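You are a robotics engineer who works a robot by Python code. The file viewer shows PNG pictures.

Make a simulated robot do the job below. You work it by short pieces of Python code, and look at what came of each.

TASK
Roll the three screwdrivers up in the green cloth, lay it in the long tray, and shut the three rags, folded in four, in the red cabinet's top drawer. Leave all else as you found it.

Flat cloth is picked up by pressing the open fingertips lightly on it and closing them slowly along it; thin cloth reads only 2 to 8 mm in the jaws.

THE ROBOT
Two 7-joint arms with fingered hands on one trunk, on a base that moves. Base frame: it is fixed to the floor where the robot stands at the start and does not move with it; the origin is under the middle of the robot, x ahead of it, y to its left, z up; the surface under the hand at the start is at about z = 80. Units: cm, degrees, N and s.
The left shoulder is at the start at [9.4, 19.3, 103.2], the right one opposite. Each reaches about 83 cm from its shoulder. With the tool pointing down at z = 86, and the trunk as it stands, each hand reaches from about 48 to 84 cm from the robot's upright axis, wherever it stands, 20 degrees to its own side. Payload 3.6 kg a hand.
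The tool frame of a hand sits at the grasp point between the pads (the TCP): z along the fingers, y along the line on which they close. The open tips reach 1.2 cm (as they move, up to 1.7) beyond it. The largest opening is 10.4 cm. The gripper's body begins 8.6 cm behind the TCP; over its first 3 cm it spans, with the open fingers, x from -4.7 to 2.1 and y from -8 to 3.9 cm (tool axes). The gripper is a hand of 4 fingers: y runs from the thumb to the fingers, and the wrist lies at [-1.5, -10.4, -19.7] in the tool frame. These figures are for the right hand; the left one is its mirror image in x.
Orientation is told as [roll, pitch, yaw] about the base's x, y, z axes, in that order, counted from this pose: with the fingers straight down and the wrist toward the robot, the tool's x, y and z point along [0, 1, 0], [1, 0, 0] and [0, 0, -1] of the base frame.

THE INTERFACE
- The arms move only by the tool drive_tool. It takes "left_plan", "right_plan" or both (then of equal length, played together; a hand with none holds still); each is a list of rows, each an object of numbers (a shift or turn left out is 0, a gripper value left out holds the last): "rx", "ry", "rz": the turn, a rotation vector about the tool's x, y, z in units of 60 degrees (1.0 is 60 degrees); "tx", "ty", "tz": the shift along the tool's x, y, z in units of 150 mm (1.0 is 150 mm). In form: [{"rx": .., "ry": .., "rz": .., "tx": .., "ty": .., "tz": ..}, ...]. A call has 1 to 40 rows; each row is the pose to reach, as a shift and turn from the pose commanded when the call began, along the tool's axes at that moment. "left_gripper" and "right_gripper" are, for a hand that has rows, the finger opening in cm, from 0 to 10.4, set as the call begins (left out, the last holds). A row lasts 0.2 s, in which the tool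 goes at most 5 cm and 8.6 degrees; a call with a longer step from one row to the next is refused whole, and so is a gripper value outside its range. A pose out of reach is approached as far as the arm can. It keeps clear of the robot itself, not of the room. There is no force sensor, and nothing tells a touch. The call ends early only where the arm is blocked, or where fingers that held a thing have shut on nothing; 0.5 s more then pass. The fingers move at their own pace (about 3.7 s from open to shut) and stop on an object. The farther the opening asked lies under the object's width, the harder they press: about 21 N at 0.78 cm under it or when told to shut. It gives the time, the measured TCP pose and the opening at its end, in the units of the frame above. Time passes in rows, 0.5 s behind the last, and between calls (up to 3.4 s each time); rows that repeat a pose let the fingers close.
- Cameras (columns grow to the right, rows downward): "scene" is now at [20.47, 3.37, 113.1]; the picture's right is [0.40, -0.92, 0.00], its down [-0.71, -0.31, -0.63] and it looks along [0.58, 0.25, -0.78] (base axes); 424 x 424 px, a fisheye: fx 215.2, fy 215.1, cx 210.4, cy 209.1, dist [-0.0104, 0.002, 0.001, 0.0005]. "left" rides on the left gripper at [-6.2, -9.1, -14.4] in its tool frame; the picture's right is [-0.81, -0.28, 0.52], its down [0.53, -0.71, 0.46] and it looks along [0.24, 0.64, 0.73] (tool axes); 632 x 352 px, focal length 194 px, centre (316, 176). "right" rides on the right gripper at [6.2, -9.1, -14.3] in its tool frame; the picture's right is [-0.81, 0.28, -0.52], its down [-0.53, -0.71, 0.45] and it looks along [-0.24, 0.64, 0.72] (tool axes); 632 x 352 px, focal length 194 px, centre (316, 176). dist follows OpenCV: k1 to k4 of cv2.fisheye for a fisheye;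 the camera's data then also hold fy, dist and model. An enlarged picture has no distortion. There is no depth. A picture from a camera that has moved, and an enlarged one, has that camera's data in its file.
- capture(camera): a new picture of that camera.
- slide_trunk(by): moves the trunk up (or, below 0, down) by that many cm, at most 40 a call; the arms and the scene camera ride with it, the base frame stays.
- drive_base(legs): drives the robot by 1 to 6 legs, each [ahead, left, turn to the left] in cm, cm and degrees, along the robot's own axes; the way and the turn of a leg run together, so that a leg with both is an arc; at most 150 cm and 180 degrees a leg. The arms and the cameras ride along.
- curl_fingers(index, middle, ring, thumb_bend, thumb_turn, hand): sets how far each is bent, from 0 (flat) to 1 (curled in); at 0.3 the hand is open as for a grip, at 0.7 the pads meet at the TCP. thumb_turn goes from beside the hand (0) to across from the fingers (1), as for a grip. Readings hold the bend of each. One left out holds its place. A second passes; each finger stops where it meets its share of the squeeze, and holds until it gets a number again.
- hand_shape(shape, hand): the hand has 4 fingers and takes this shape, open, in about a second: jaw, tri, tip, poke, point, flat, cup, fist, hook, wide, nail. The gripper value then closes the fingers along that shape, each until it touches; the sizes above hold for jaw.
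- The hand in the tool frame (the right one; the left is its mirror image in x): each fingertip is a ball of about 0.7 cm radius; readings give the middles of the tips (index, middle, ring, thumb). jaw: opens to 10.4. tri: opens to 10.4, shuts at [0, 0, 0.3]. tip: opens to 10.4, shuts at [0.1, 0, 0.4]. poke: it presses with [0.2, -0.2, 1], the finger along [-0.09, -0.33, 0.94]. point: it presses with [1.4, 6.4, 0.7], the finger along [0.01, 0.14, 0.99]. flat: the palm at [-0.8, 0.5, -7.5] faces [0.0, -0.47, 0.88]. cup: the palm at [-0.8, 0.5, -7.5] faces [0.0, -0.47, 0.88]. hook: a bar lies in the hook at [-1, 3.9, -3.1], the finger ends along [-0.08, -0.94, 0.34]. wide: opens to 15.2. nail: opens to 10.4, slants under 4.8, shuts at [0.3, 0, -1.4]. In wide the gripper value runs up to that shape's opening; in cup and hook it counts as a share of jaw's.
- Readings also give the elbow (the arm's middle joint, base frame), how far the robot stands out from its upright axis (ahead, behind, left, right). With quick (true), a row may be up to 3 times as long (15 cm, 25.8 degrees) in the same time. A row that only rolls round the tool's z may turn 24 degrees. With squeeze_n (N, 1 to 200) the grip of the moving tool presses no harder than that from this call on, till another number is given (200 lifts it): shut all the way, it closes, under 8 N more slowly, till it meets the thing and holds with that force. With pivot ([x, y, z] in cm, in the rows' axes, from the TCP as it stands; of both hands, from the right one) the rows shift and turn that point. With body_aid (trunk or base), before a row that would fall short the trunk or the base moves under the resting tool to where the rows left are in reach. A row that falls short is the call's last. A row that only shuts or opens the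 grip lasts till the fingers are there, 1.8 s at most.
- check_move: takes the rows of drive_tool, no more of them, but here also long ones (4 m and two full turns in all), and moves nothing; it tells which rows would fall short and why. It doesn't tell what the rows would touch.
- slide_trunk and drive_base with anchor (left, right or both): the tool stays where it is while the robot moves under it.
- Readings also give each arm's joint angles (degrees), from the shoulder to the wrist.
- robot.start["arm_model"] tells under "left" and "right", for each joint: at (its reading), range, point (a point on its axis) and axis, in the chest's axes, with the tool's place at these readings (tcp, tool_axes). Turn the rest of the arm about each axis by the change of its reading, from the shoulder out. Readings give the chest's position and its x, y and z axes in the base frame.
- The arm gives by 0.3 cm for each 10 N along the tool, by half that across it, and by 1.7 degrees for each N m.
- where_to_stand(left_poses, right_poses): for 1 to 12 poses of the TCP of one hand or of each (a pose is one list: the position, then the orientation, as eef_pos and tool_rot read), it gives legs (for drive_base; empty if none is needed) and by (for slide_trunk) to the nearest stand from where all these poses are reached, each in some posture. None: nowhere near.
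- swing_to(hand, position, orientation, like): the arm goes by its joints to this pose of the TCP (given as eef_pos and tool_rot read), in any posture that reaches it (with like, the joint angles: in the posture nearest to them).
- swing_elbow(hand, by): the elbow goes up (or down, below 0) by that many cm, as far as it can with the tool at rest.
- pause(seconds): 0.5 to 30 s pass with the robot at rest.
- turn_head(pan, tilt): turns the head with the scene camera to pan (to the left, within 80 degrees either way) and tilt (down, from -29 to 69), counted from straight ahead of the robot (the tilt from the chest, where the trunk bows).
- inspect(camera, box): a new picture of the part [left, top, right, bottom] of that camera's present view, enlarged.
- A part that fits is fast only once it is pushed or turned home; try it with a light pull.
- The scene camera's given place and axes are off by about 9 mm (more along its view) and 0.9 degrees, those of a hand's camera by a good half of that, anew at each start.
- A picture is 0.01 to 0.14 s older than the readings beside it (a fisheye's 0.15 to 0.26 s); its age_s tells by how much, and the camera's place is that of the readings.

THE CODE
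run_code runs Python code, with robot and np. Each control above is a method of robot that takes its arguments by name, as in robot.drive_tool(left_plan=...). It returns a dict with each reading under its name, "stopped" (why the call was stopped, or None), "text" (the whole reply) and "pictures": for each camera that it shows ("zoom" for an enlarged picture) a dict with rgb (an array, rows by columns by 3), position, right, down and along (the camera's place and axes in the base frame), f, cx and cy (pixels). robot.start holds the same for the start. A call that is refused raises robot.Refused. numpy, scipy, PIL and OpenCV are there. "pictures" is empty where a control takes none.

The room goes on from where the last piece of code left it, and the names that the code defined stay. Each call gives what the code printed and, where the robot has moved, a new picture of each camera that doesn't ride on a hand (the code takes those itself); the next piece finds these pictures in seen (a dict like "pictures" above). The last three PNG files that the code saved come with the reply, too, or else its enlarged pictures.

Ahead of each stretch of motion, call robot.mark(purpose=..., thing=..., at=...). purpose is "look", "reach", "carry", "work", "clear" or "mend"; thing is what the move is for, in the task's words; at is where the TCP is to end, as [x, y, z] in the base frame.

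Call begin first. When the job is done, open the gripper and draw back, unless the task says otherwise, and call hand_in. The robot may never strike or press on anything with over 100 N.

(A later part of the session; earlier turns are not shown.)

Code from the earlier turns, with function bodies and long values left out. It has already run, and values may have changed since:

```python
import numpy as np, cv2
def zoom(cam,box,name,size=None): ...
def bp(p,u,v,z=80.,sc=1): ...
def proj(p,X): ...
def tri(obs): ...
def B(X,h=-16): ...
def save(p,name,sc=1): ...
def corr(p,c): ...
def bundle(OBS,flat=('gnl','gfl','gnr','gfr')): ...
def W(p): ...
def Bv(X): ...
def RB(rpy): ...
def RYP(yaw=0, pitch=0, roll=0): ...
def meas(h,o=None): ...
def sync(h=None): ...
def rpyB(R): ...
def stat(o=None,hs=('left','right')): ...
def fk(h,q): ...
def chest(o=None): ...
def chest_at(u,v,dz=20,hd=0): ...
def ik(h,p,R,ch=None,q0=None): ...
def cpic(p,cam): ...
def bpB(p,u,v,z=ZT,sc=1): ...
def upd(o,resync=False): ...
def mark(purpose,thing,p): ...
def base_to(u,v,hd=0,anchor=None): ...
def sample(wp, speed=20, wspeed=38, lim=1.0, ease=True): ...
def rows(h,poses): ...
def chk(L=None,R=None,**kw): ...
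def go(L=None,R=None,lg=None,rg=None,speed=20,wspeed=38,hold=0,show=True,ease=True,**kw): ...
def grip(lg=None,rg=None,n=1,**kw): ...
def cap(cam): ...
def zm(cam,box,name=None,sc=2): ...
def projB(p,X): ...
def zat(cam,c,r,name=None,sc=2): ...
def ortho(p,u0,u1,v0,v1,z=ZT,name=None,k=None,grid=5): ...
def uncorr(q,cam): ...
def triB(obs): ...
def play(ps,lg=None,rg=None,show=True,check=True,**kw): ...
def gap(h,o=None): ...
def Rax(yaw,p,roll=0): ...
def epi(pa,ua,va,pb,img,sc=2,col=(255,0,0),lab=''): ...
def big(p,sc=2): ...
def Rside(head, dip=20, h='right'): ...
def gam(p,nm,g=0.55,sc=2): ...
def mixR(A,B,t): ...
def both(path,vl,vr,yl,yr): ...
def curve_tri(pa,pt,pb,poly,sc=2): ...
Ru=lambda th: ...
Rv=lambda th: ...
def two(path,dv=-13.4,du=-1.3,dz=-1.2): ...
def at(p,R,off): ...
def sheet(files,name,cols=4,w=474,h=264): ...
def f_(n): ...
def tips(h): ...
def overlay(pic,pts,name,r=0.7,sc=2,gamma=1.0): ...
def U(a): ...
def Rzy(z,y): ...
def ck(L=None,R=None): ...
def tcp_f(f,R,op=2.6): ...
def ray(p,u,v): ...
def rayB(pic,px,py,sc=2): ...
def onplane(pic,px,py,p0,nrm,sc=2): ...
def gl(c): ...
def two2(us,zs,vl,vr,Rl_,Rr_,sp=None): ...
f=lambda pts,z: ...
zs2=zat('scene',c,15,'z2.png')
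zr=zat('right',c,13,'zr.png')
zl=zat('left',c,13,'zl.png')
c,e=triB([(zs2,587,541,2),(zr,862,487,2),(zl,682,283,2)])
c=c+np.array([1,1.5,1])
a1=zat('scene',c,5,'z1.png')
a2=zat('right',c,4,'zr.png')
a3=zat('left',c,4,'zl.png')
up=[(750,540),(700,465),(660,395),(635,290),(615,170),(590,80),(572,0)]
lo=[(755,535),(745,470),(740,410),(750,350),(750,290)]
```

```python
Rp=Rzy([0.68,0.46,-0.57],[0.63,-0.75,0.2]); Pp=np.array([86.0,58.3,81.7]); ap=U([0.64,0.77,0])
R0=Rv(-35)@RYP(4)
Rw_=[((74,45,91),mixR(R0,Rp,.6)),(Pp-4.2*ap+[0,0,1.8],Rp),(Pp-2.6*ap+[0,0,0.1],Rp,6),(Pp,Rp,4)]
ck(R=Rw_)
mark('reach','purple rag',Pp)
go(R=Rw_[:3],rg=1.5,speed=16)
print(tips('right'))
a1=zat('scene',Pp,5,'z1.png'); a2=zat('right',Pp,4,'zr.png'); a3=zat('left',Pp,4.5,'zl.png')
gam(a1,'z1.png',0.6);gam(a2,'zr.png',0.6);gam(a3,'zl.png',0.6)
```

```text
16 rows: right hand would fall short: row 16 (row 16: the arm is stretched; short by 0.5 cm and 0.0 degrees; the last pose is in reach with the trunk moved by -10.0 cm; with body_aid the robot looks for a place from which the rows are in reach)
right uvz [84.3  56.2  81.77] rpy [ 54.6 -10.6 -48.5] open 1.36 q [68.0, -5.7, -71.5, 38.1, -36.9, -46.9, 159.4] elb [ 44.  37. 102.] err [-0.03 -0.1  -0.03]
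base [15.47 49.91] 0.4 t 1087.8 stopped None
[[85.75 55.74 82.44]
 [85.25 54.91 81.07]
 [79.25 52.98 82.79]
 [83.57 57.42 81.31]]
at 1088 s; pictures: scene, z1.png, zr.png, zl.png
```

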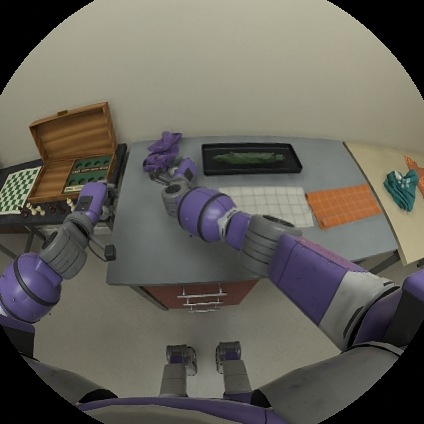

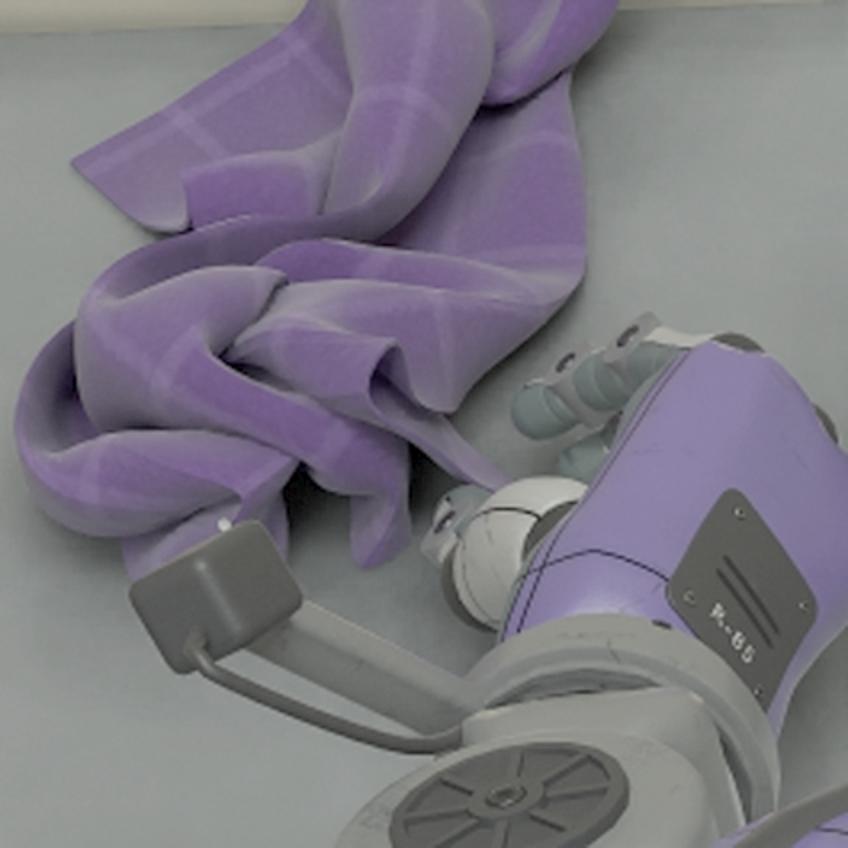

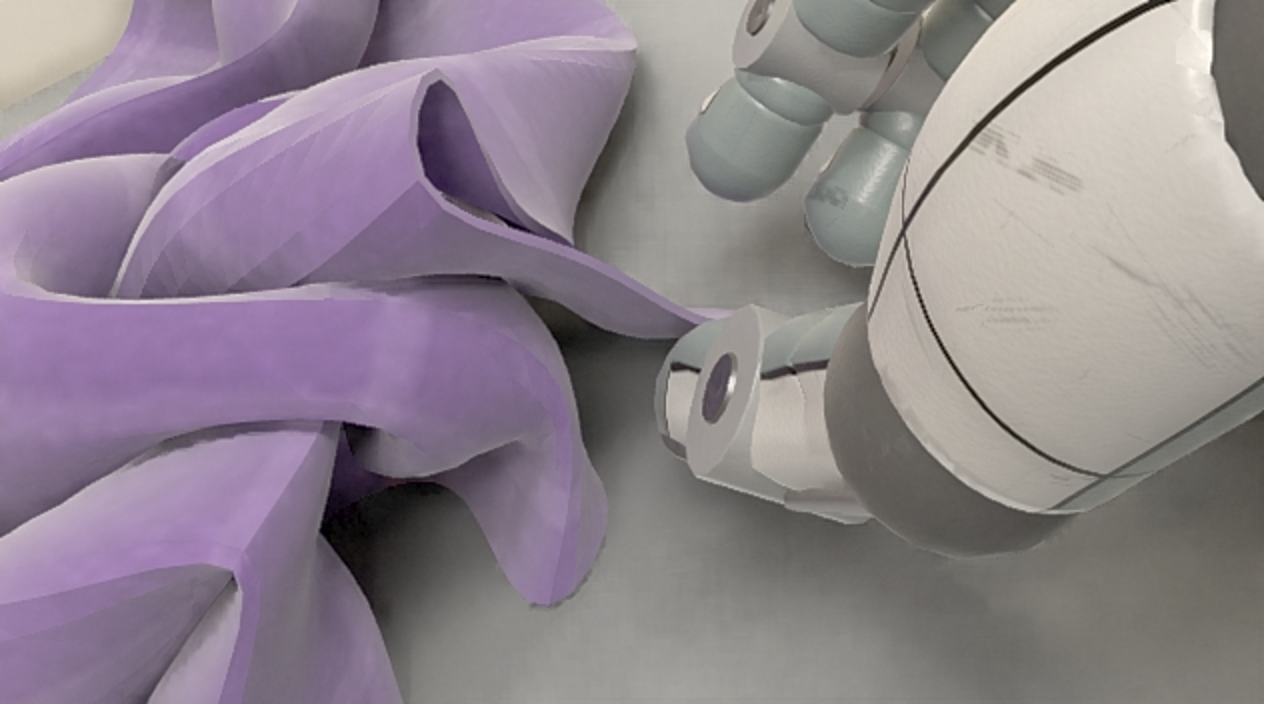

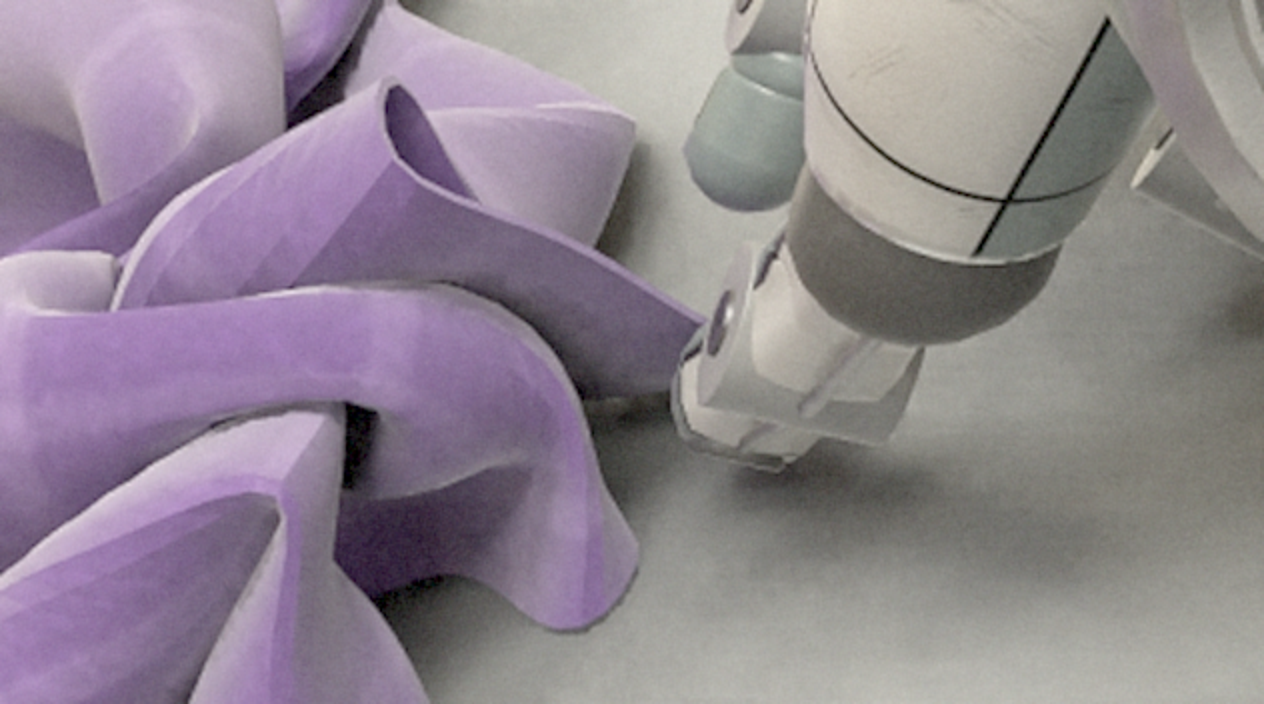

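```python
upd(robot.slide_trunk(by=-6,anchor='both'),True)
go(R=[((84.3,56.8,81.7),Rp),((85.1,57.65,81.7),Rp),(Pp,Rp)],speed=3)
print(tips('right'))
a1=zat('scene',Pp,5,'z1.png'); a2=zat('right',Pp,4,'zr.png'); a3=zat('left',Pp,4.5,'zl.png')
gam(a1,'z1.png',0.6);gam(a2,'zr.png',0.6);gam(a3,'zl.png',0.6)
```

```text
right uvz [85.97 58.37 81.63] rpy [ 54.6 -10.6 -48.4] open 1.36 q [77.5, -4.7, -77.7, 45.0, -25.7, -53.3, 155.1] elb [ 47.  36. 100.] err [-0.03  0.07 -0.07]
base [15.47 49.91] 0.4 t 1090.8 stopped None
[[87.42 57.9  82.3 ]
 [86.92 57.08 80.93]
 [80.92 55.13 82.65]
 [85.23 59.58 81.17]]
at 1091 s; pictures: scene, z1.png, zr.png, zl.png
```

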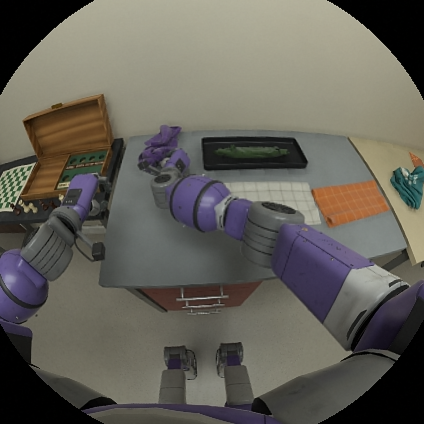

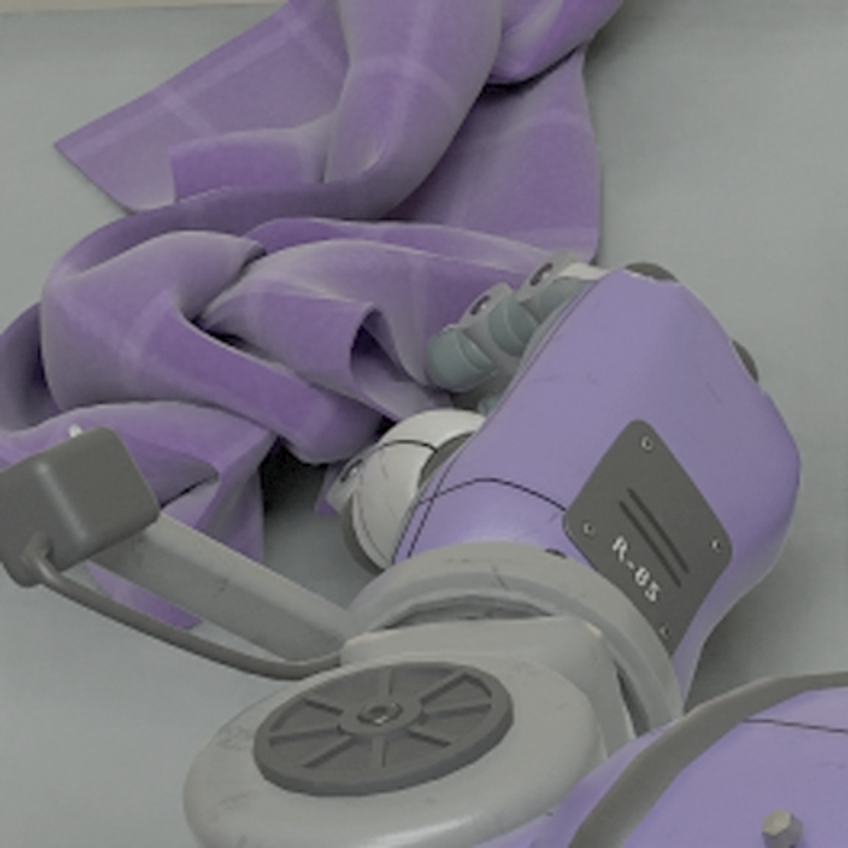

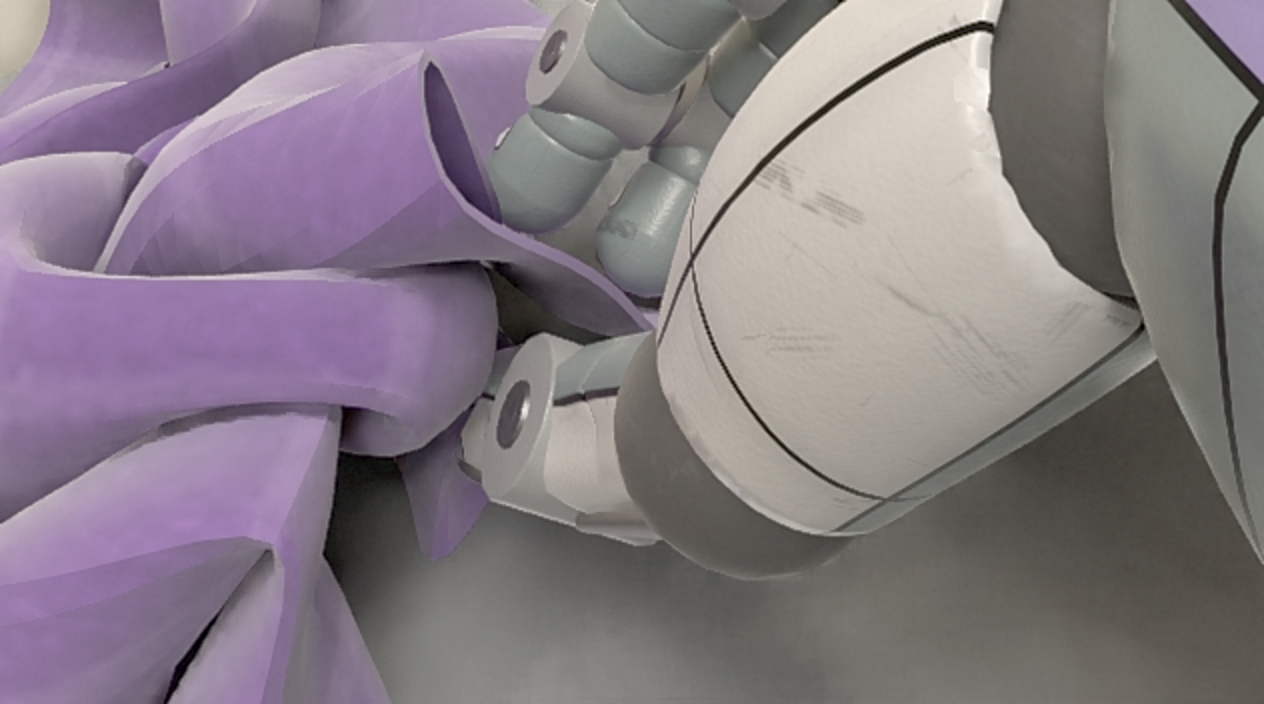

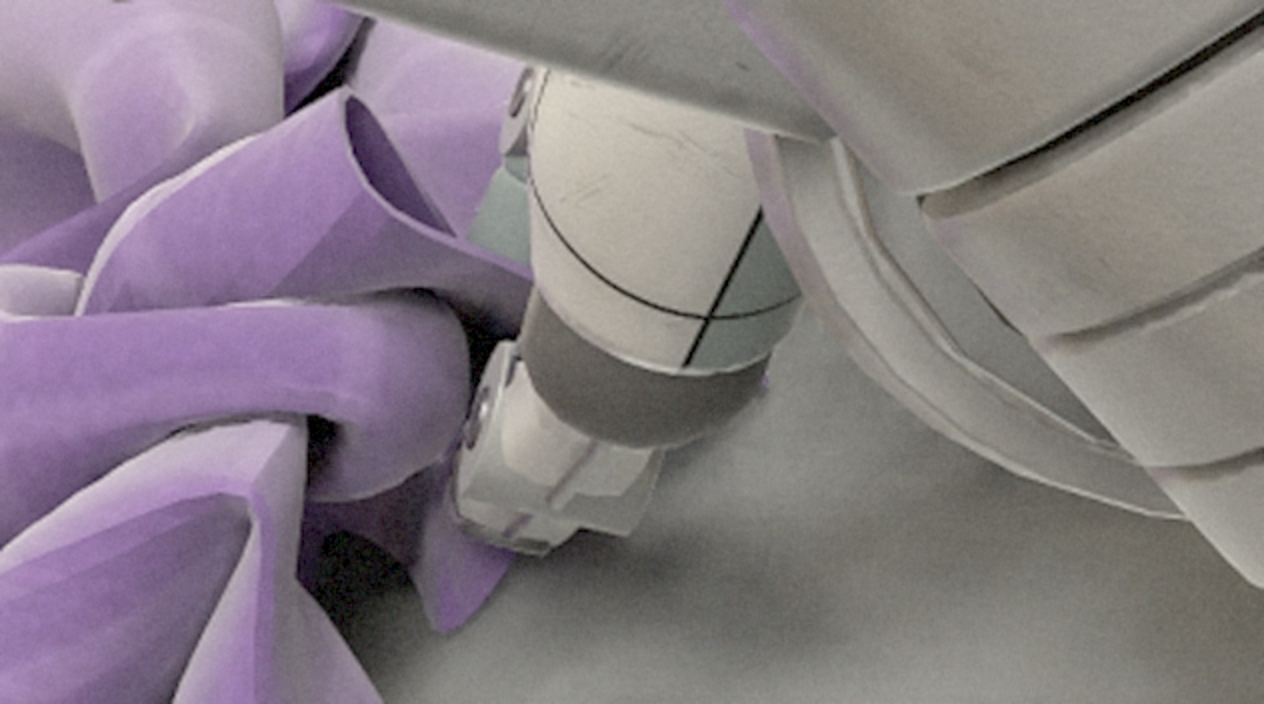

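```python
go(R=[(Pp+np.array([-0.1,0,0.3]),Rp)],rg=0,squeeze_n=20,speed=1.5,hold=4,show=False)
print(gap('right'))
mark('carry','purple rag',(80,56,92))
go(R=[(Pp+np.array([-2,-1.2,4]),Rp,6),((80,55,92),Rp)],speed=10)
print(gap('right'))
a1=zat('scene',(83,58,88),12,'z1.png'); a2=zat('right',(81,56,90),5,'zr.png'); a3=zat('left',(82,57,88),10,'zl.png')
gam(a1,'z1.png',0.6);gam(a2,'zr.png',0.6);gam(a3,'zl.png',0.6)
```

```text
[0.37 0.81]
right uvz [79.95 55.03 91.89] rpy [ 54.5 -10.5 -48.4] open 0.0 q [80.2, 13.8, -77.6, 89.1, -14.0, -77.5, 142.3] elb [ 48.  26. 101.] err [-0.05  0.03 -0.11]
base [15.47 49.91] 0.4 t 1095.2 stopped None
[0.22 0.63]
at 1096 s; pictures: scene, z1.png, zr.png, zl.png
```

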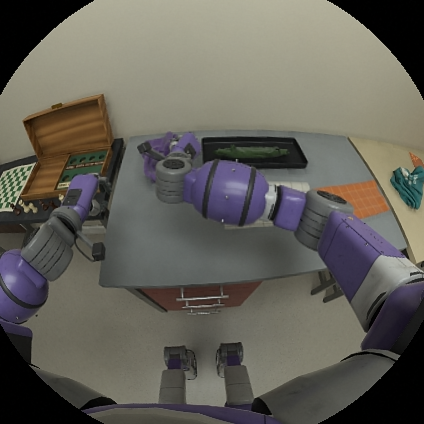

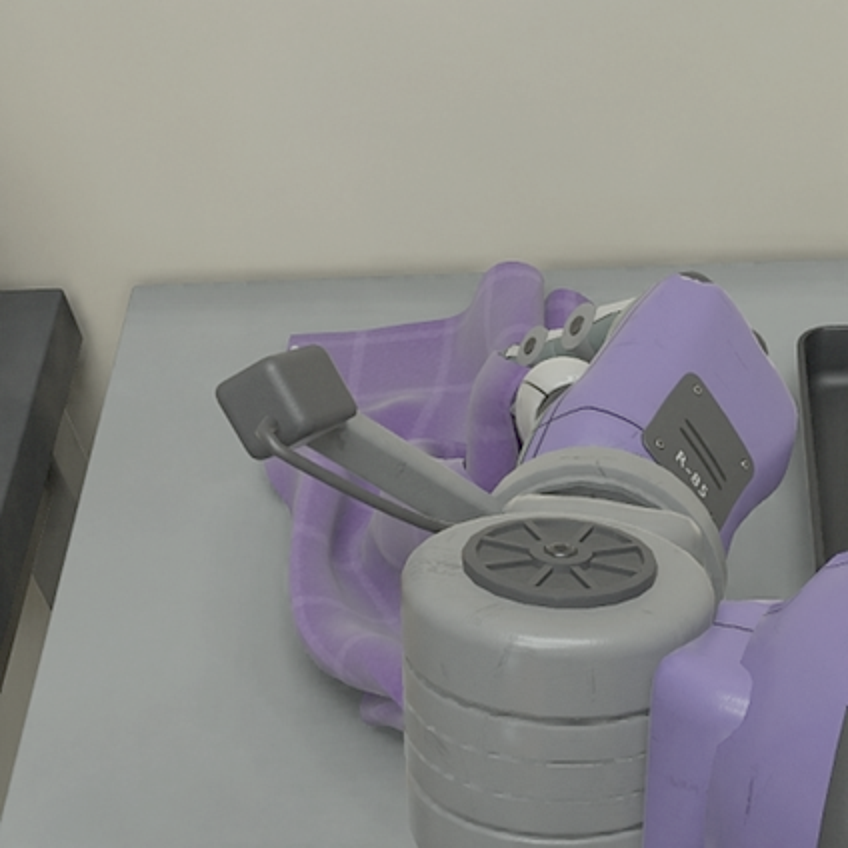

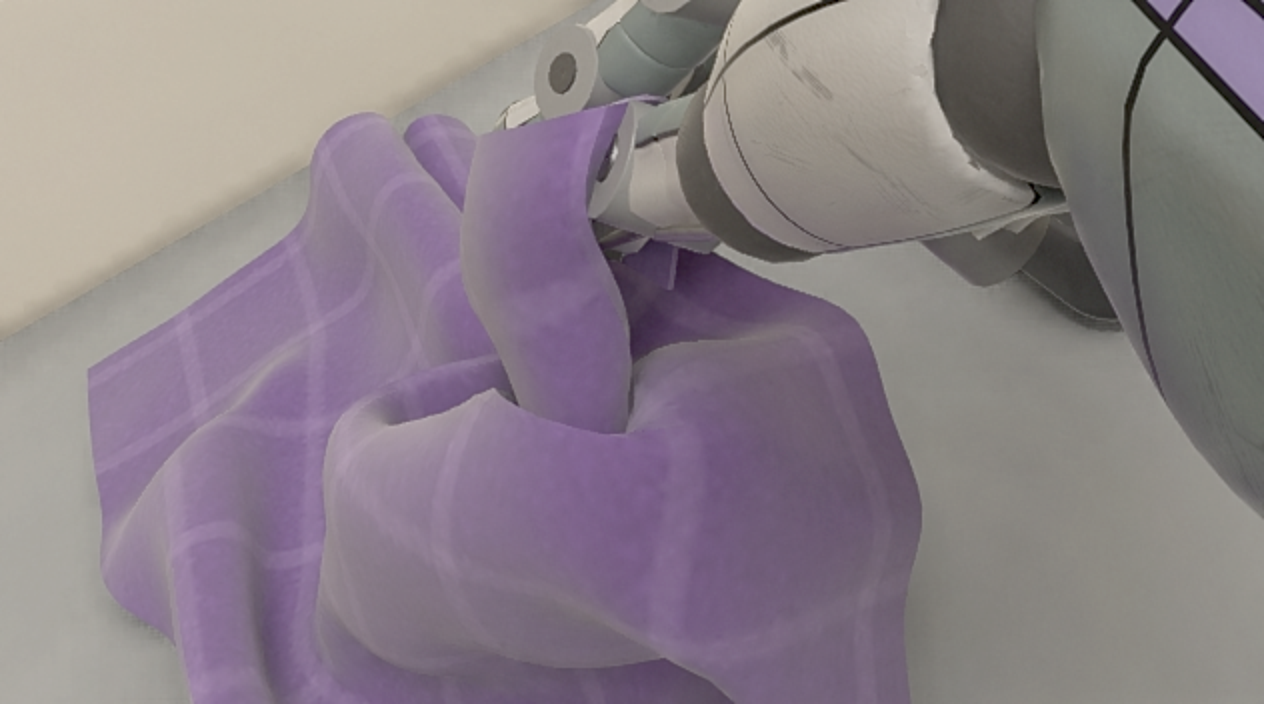

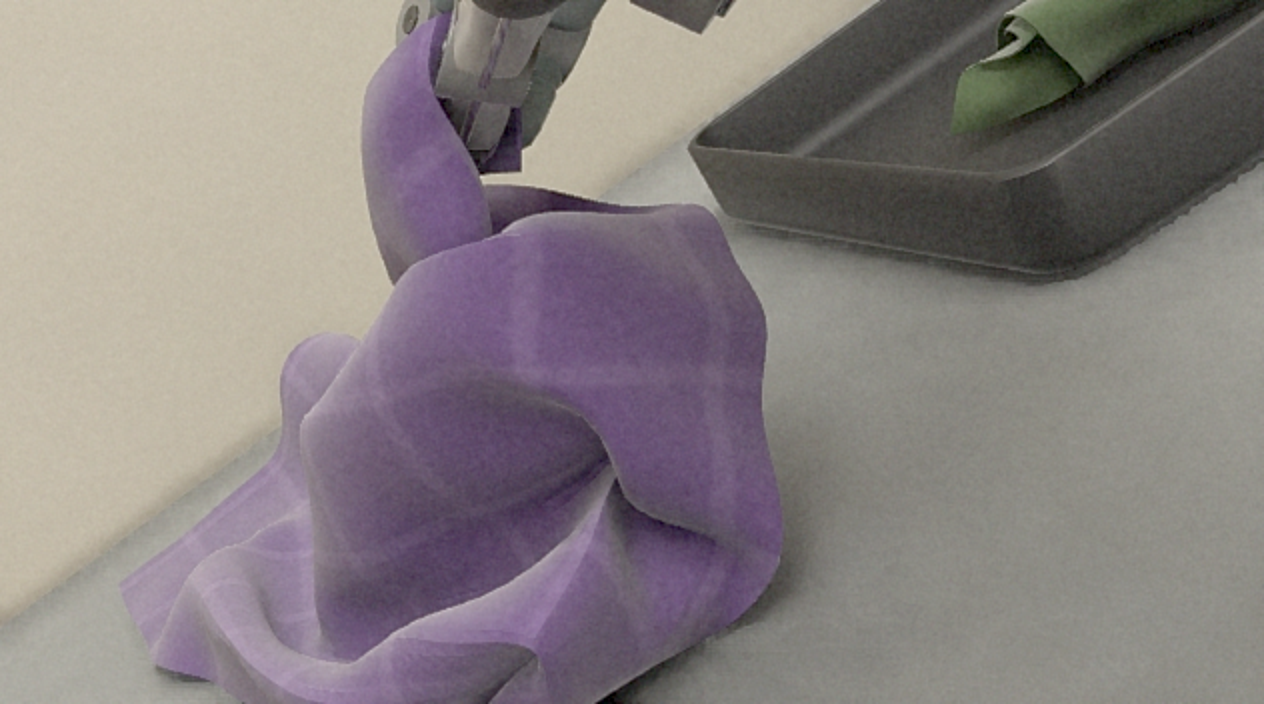

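```python
upd(robot.slide_trunk(by=6),True); stat()
RRh=RYP(25,-38); RSl=Rside(-80,15,'left'); L0=Rv(-32)@RYP(-4)
mark('carry','purple rag',(68,53,121))
Lw=[((62,71,101),mixR(L0,RSl,.35)),((63,71,103),mixR(L0,RSl,.75)),((64,70,104),RSl)]
Rw_=[((77,56,106),mixR(Rp,RRh,.3)),((73,55,115),mixR(Rp,RRh,.7)),((69,53,121),RRh)]
ck(L=Lw,R=Rw_)
go(L=Lw,R=Rw_,lg=2.6,speed=13,hold=3)
print(gap('right'))
z1=zat('scene',(69,54,101),22,'z1.png'); gam(z1,'z1.png',0.7); pl=cap('left'); gam(pl,'l.png',0.8); pr=cap('right'); gam(pr,'r.png',0.8)
```

```text
left uvz [61.36 70.25 99.82] rpy [  2.4 -31.8  -4. ] open 1.88 q [13.2, 35.0, -10.9, 138.7, 0.1, -59.9, 33.2] elb [ 20.  87. 100.] err [0. 0. 0.]
right uvz [79.98 55.01 97.72] rpy [ 54.5 -10.5 -48.3] open 0.0 q [43.8, -10.9, -28.5, 82.6, -40.8, -53.3, 102.6] elb [35. 38. 99.] err [0. 0. 0.]
base [15.47 49.91] 0.4 t 1096.8 stopped None
12 rows: every row is in reach
left uvz [ 64.01  69.97 104.12] rpy [-74.8  -0.3  10.1] open 2.75 q [17.7, 41.4, 3.7, 109.0, 94.7, -42.0, 30.2] elb [ 22.  90. 102.] err [ 0.01 -0.03  0.12]
right uvz [ 69.    53.01 121.11] rpy [  0.2 -38.2  24.4] open 0.0 q [78.3, 22.8, -46.3, 123.5, 19.2, -79.2, 44.0] elb [ 47.  21. 112.] err [0.   0.01 0.11]
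base [15.47 49.91] 0.4 t 1100.2 stopped None
[0.12 0.51]
at 1102 s; pictures: scene, z1.png, l.png, r.png
```

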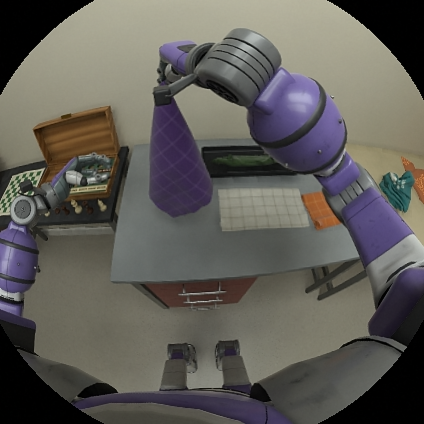

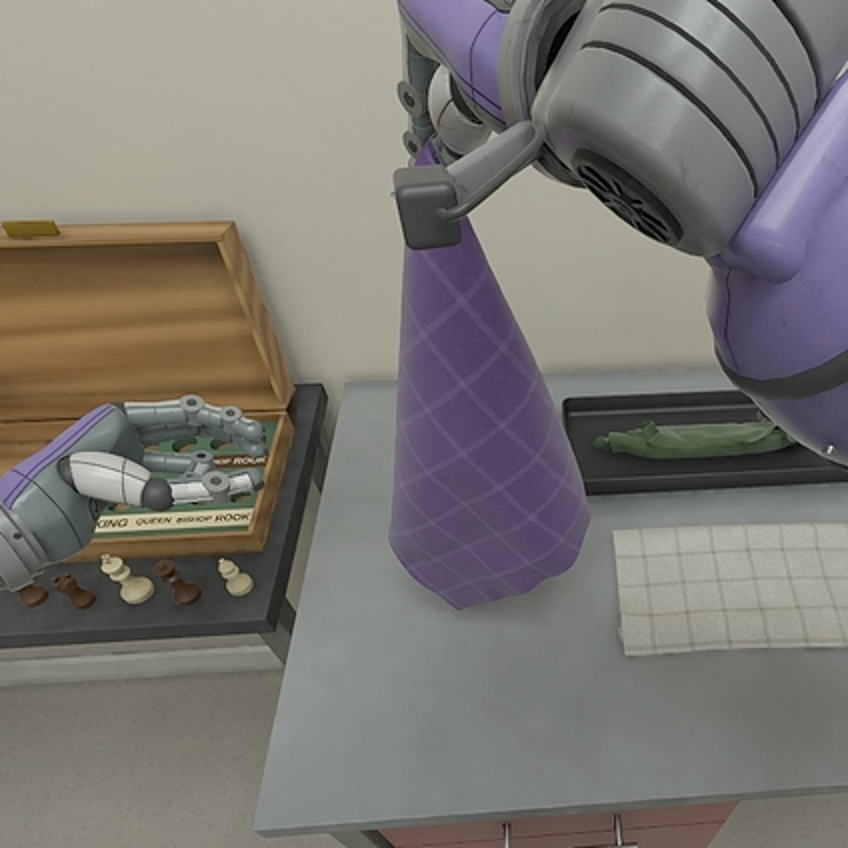

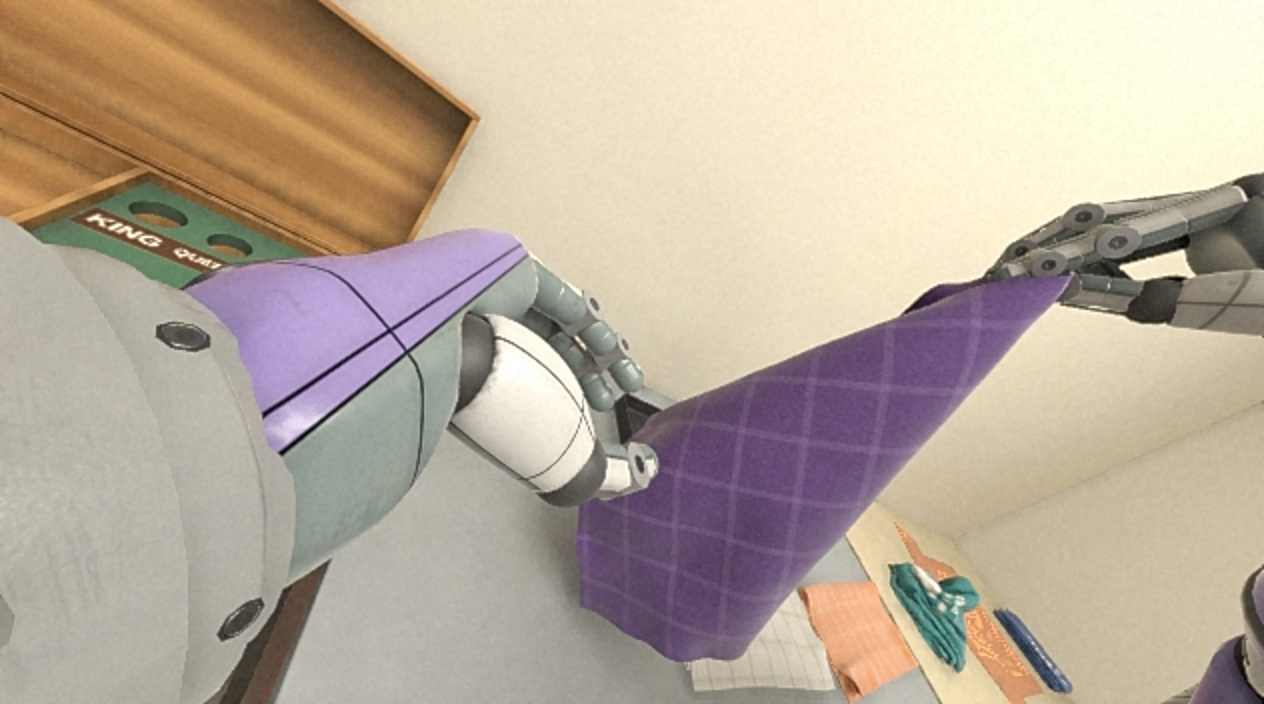

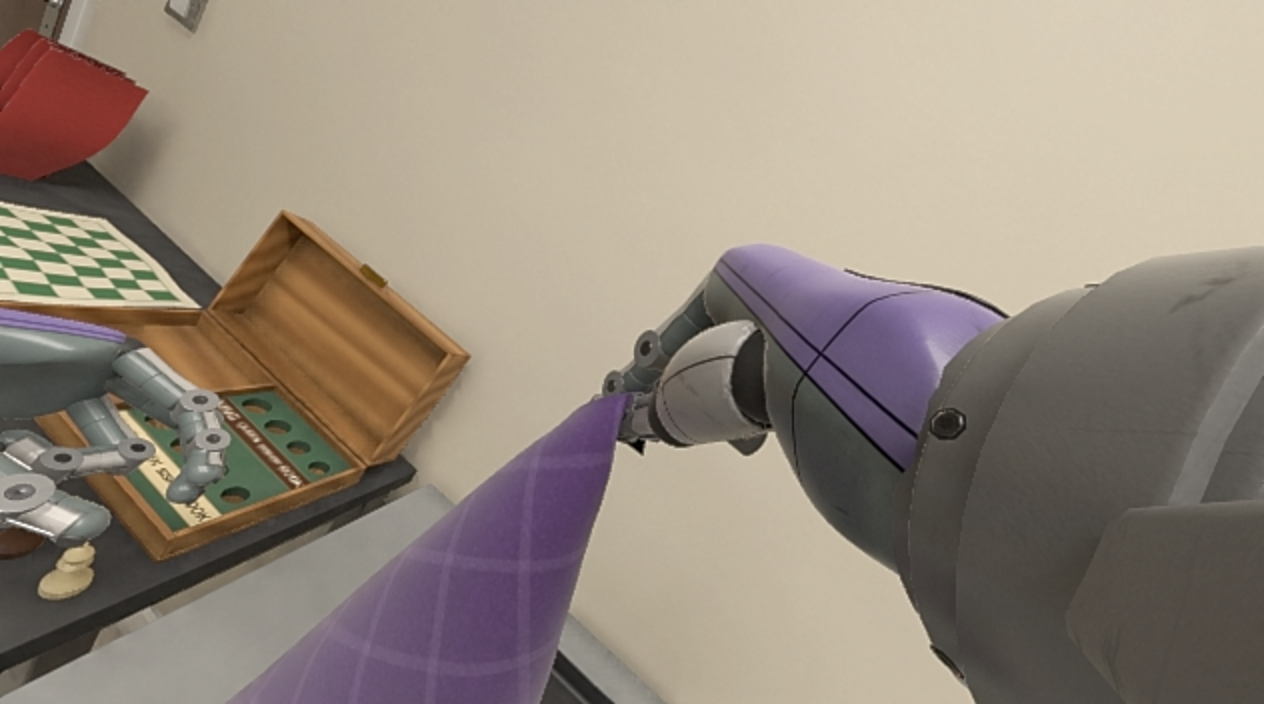

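```python
RRh2=RYP(105,-40)
ck(R=[((66,52,121.5),RRh2)])
mark('work','purple rag',(66,52,121.5))
go(R=[((66,52,121.5),RRh2)],speed=10,wspeed=30,hold=3)
print(gap('right'))
z1=zat('scene',(66,54,101),22,'z1.png'); gam(z1,'z1.png',0.6); z3=zat('left',(66,54,101),14,'z3.png'); gam(z3,'z3.png',0.6)
```

```text
12 rows: every row is in reach
right uvz [ 65.98  52.02 121.7 ] rpy [ -0.2 -40.  104.9] open 0.0 q [87.4, 19.7, -36.2, 69.3, 121.0, -85.2, -56.8] elb [ 49.  22. 117.] err [-0.02  0.02  0.2 ]
base [15.47 49.91] 0.4 t 1109.7 stopped None
[0.12 0.41]
at 1111 s; pictures: scene, z1.png, z3.png
```

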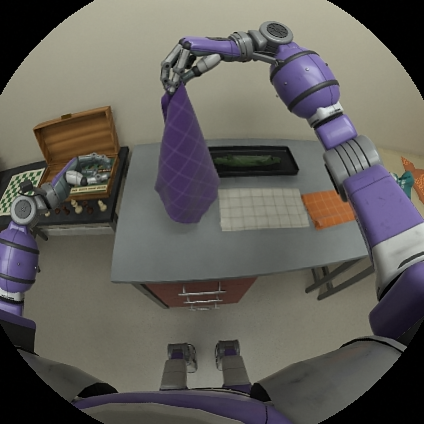

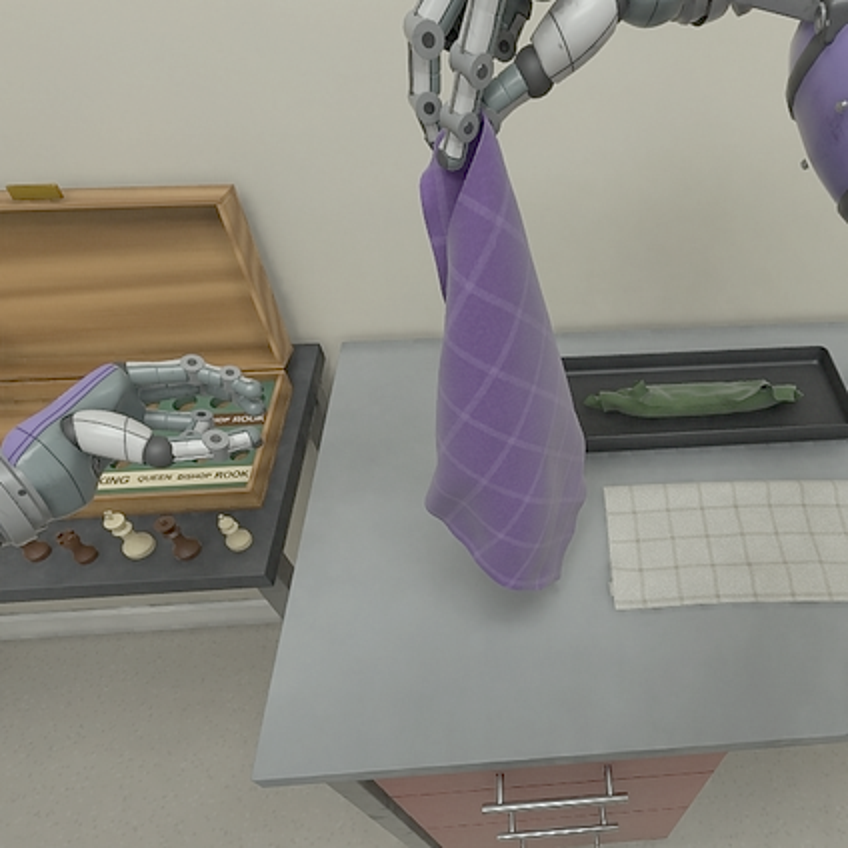

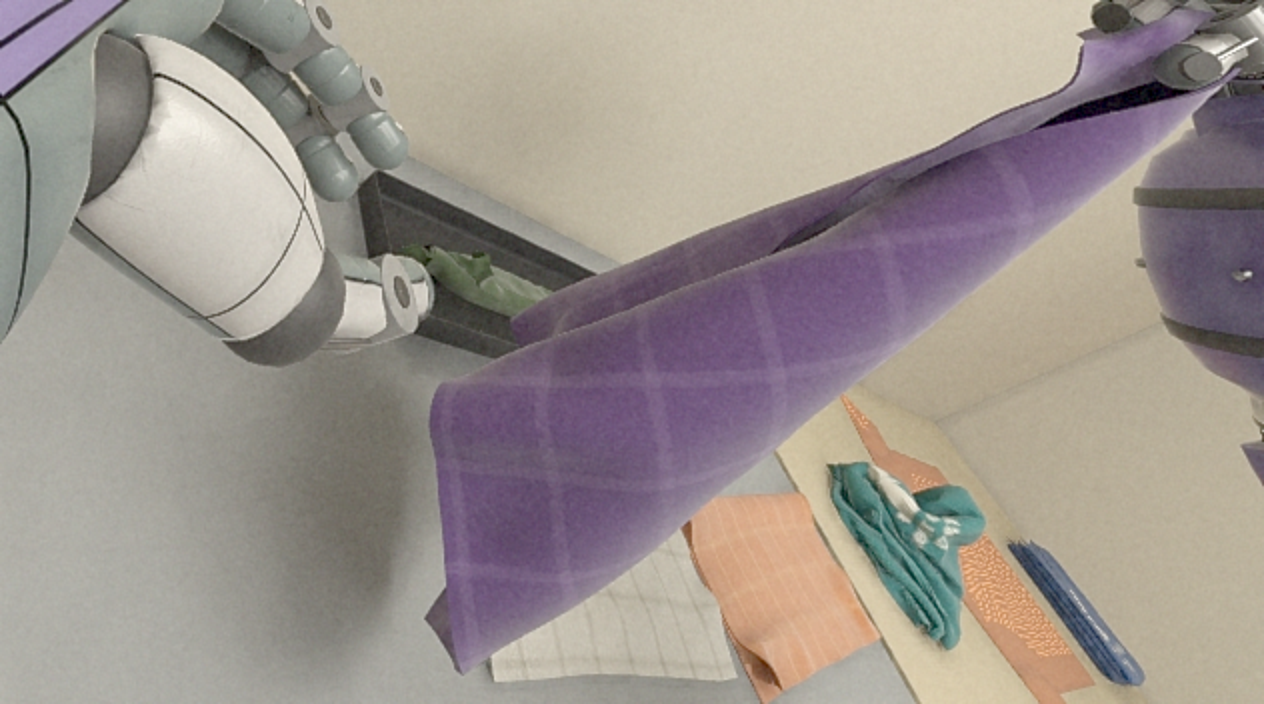

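```python
z3a=z3
RSl2=Rside(-95,15,'left')
mark('reach','purple rag',(72,65,98))
go(L=[((72.5,65.5,98),RSl2)],speed=12)
z3=zat('left',(70,53,97),10,'z3.png'); gam(z3,'z3.png',0.6)
print(Bv(z3['position']))
```

```text
left uvz [72.54 65.52 98.12] rpy [-75.    0.   -4.8] open 2.75 q [46.0, 27.9, -10.3, 69.3, 103.2, -60.4, 2.8] elb [ 35.  83. 102.] err [0.04 0.02 0.12]
base [15.47 49.91] 0.4 t 1113.2 stopped None
[ 64.28  78.14 107.73]
at 1113 s; pictures: scene, z3.png
```

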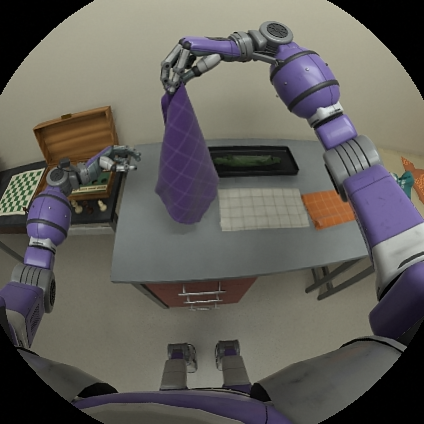

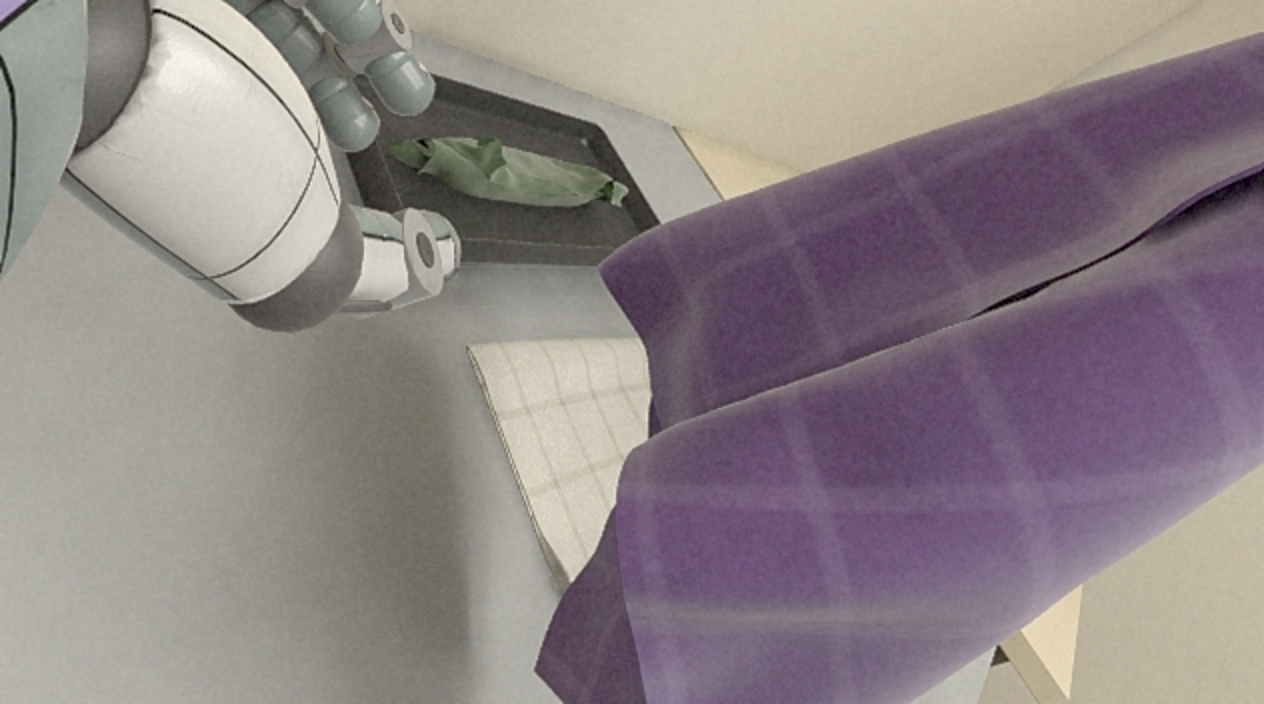

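```python
q,e=triB([(z3a,426,619,2),(z3,536,669,2)]); print(q,e)
z3=zat('left',q+np.array([0,0,3]),9,'z3.png'); gam(z3,'z3.png',0.6)
z1=zat('scene',q+np.array([0,0,3]),9,'z1.png'); overlay(z1,[q],'z1.png',r=0.3,gamma=0.6)
```

```text
[61.07 48.   82.41] [0.17, 0.17]
at 1113 s; pictures: z3.png, z1.png
```

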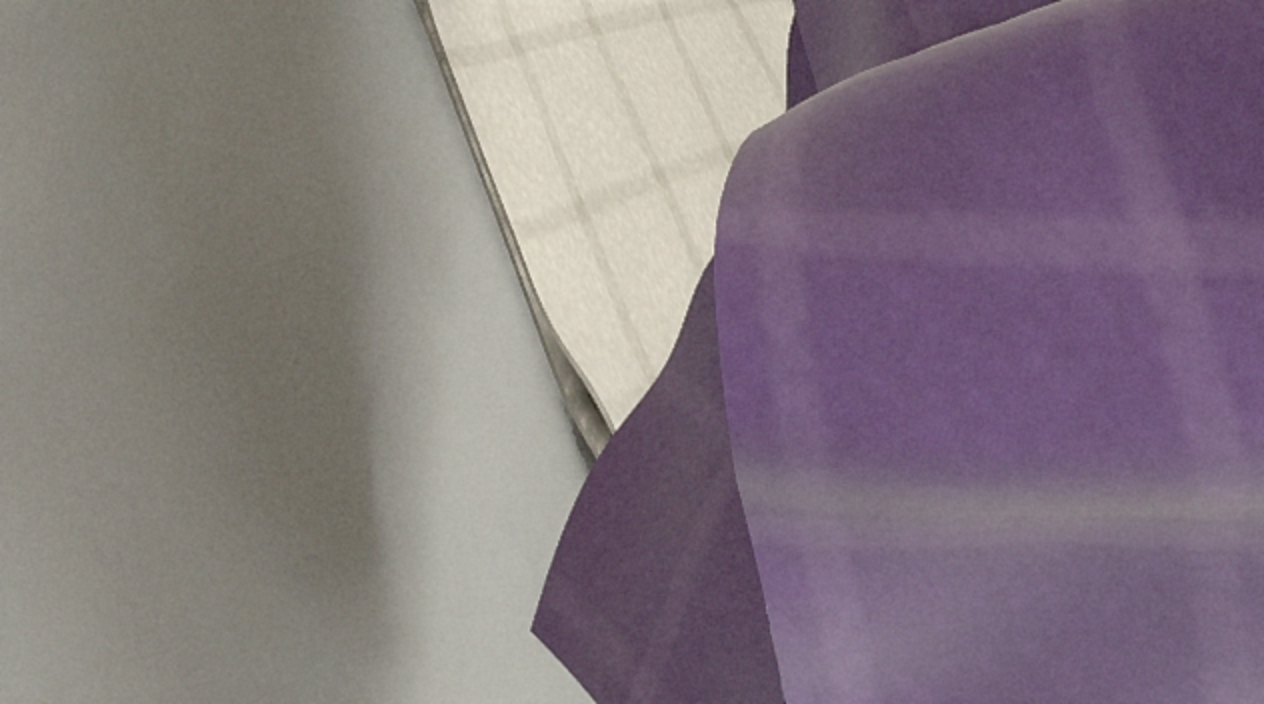

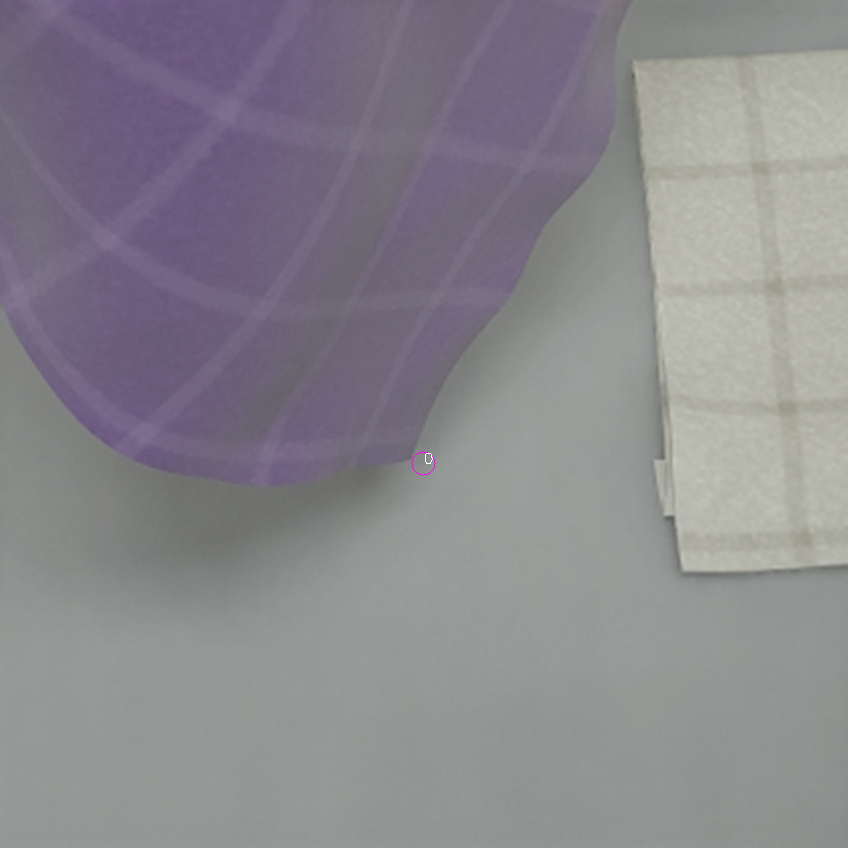

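```python
print(triB([(z1,415,460,2),(z3,530,630,2)]))
for p in [(440,385),(475,335),(510,295)]: print('r',curve_tri(z1,p,z3,[(530,630),(560,540),(590,470),(630,415),(670,360),(712,260)]))
print('l',curve_tri(z3,(595,700),z1,[(415,460),(350,470),(280,486),(200,480),(140,462)]))
for p in [(350,470),(280,486),(200,480),(140,462)]: print('l',curve_tri(z1,p,z3a,[(426,619),(460,672),(470,665),(452,630),(445,580),(440,500)]))
for z_ in (131,135):
  ck(R=[((68,52,z_),RYP(60,-50))])
```

```text
(array([61.11, 48.2 , 82.62]), [0.01, 0.01])
r (array([62.38, 47.52, 83.9 ]), 0.01)
r (array([63.16, 46.62, 84.84]), 0.01)
r (array([63.71, 45.74, 85.68]), 0.0)
l (array([60.08, 49.01, 84.14]), 0.0)
l (array([59.88, 49.74, 84.37]), 0.01)
l (array([57.91, 51.22, 87.11]), 0.0)
l (array([57.51, 52.84, 88.39]), 0.1)
l (array([57.34, 54.01, 89.51]), 0.06)
8 rows: every row is in reach
8 rows: every row is in reach
at 1113 s; pictures: scene
```

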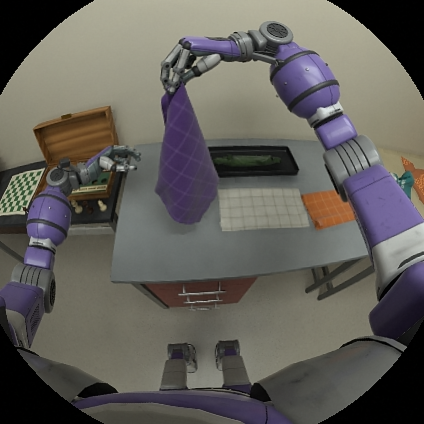

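```python
mark('work','purple rag',(69,52,135.5))
upd(robot.slide_trunk(by=7),True); stat()
RSl3=Rside(-45,-20,'left')
Pq=np.array([64.1,48.2,98.6])
Lw=[((67,65,101),mixR(RSl2,RSl3,.4)),((60,58,96),mixR(RSl2,RSl3,.9)),(Pq-8*RSl3[:,2],RSl3)]
Rw_=[((67,52,131),RRh2),((68.5,52,134.5),RRh2),((69,52,135.6),RRh2)]
ck(L=Lw+[(Pq,RSl3)],R=Rw_+[Rw_[-1]])
```

```text
left uvz [ 72.52  65.44 103.54] rpy [-75.3   0.2  -4.7] open 2.75 q [43.4, 18.2, 0.4, 53.1, 91.1, -69.3, -2.9] elb [ 36.  79. 109.] err [0. 0. 0.]
right uvz [ 66.08  52.02 127.09] rpy [  0.1 -40.1 104.8] open 0.0 q [77.9, 5.4, -15.4, 49.7, 99.7, -100.5, -62.5] elb [ 46.  29. 124.] err [0. 0. 0.]
base [15.47 49.91] 0.4 t 1114.7 stopped None
12 rows: left hand would fall short: row 8, 9, 10, 11, 12 (row 8: the arm would meet the robot's body; short by 0.6 cm and 1.0 degrees; another posture of the arm reaches the last pose; with body_aid the robot looks for a place from which the rows are in reach) | right hand would fall short: row 9, 10, 11, 12 (row 9: the arm is stretched; short by 0.9 cm and 0.0 degrees; the last pose is in reach
at 1115 s; pictures: scene
```

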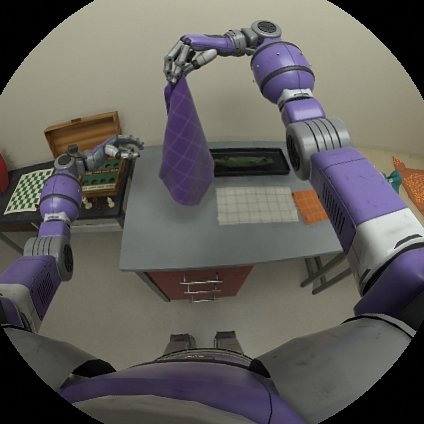

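```python
RRh3=RYP(70,-42); RSl3=Rside(-75,-20,'left'); Pq=np.array([62.8,51.7,97.5])
Lw=[((68,66,101),mixR(RSl2,RSl3,.4)),((63,64,96),mixR(RSl2,RSl3,.9)),(Pq-9*RSl3[:,2],RSl3)]
Rw_=[((67,52,130),mixR(RRh2,RRh3,.4)),((68.5,52,133.5),mixR(RRh2,RRh3,.9)),((69,52,134.5),RRh3)]
ck(L=Lw+[(Pq,RSl3)],R=Rw_+[Rw_[-1]])
go(L=Lw,R=Rw_,speed=11,wspeed=28,hold=3)
print(gap('right'))
z1=zat('scene',Pq+[0,0,3],10,'z1.png'); gam(z1,'z1.png',0.6); z3=zat('left',Pq+[0,0,1],8,'z3.png'); gam(z3,'z3.png',0.6)
```

```text
10 rows: every row is in reach
left uvz [60.61 59.99 94.47] rpy [-109.7   -0.5   14.9] open 2.75 q [12.3, -2.2, 15.4, 61.7, 119.7, -63.5, -25.7] elb [ 21.  69. 101.] err [0.   0.12 0.05]
right uvz [ 68.93  52.02 134.7 ] rpy [ -0.3 -42.   70.2] open 0.0 q [73.4, 17.0, -22.5, 84.5, 85.5, -69.2, -25.4] elb [ 45.  23. 122.] err [-0.07  0.02  0.2 ]
base [15.47 49.91] 0.4 t 1121.0 stopped None
[0.25 0.5 ]
at 1122 s; pictures: scene, z1.png, z3.png
```

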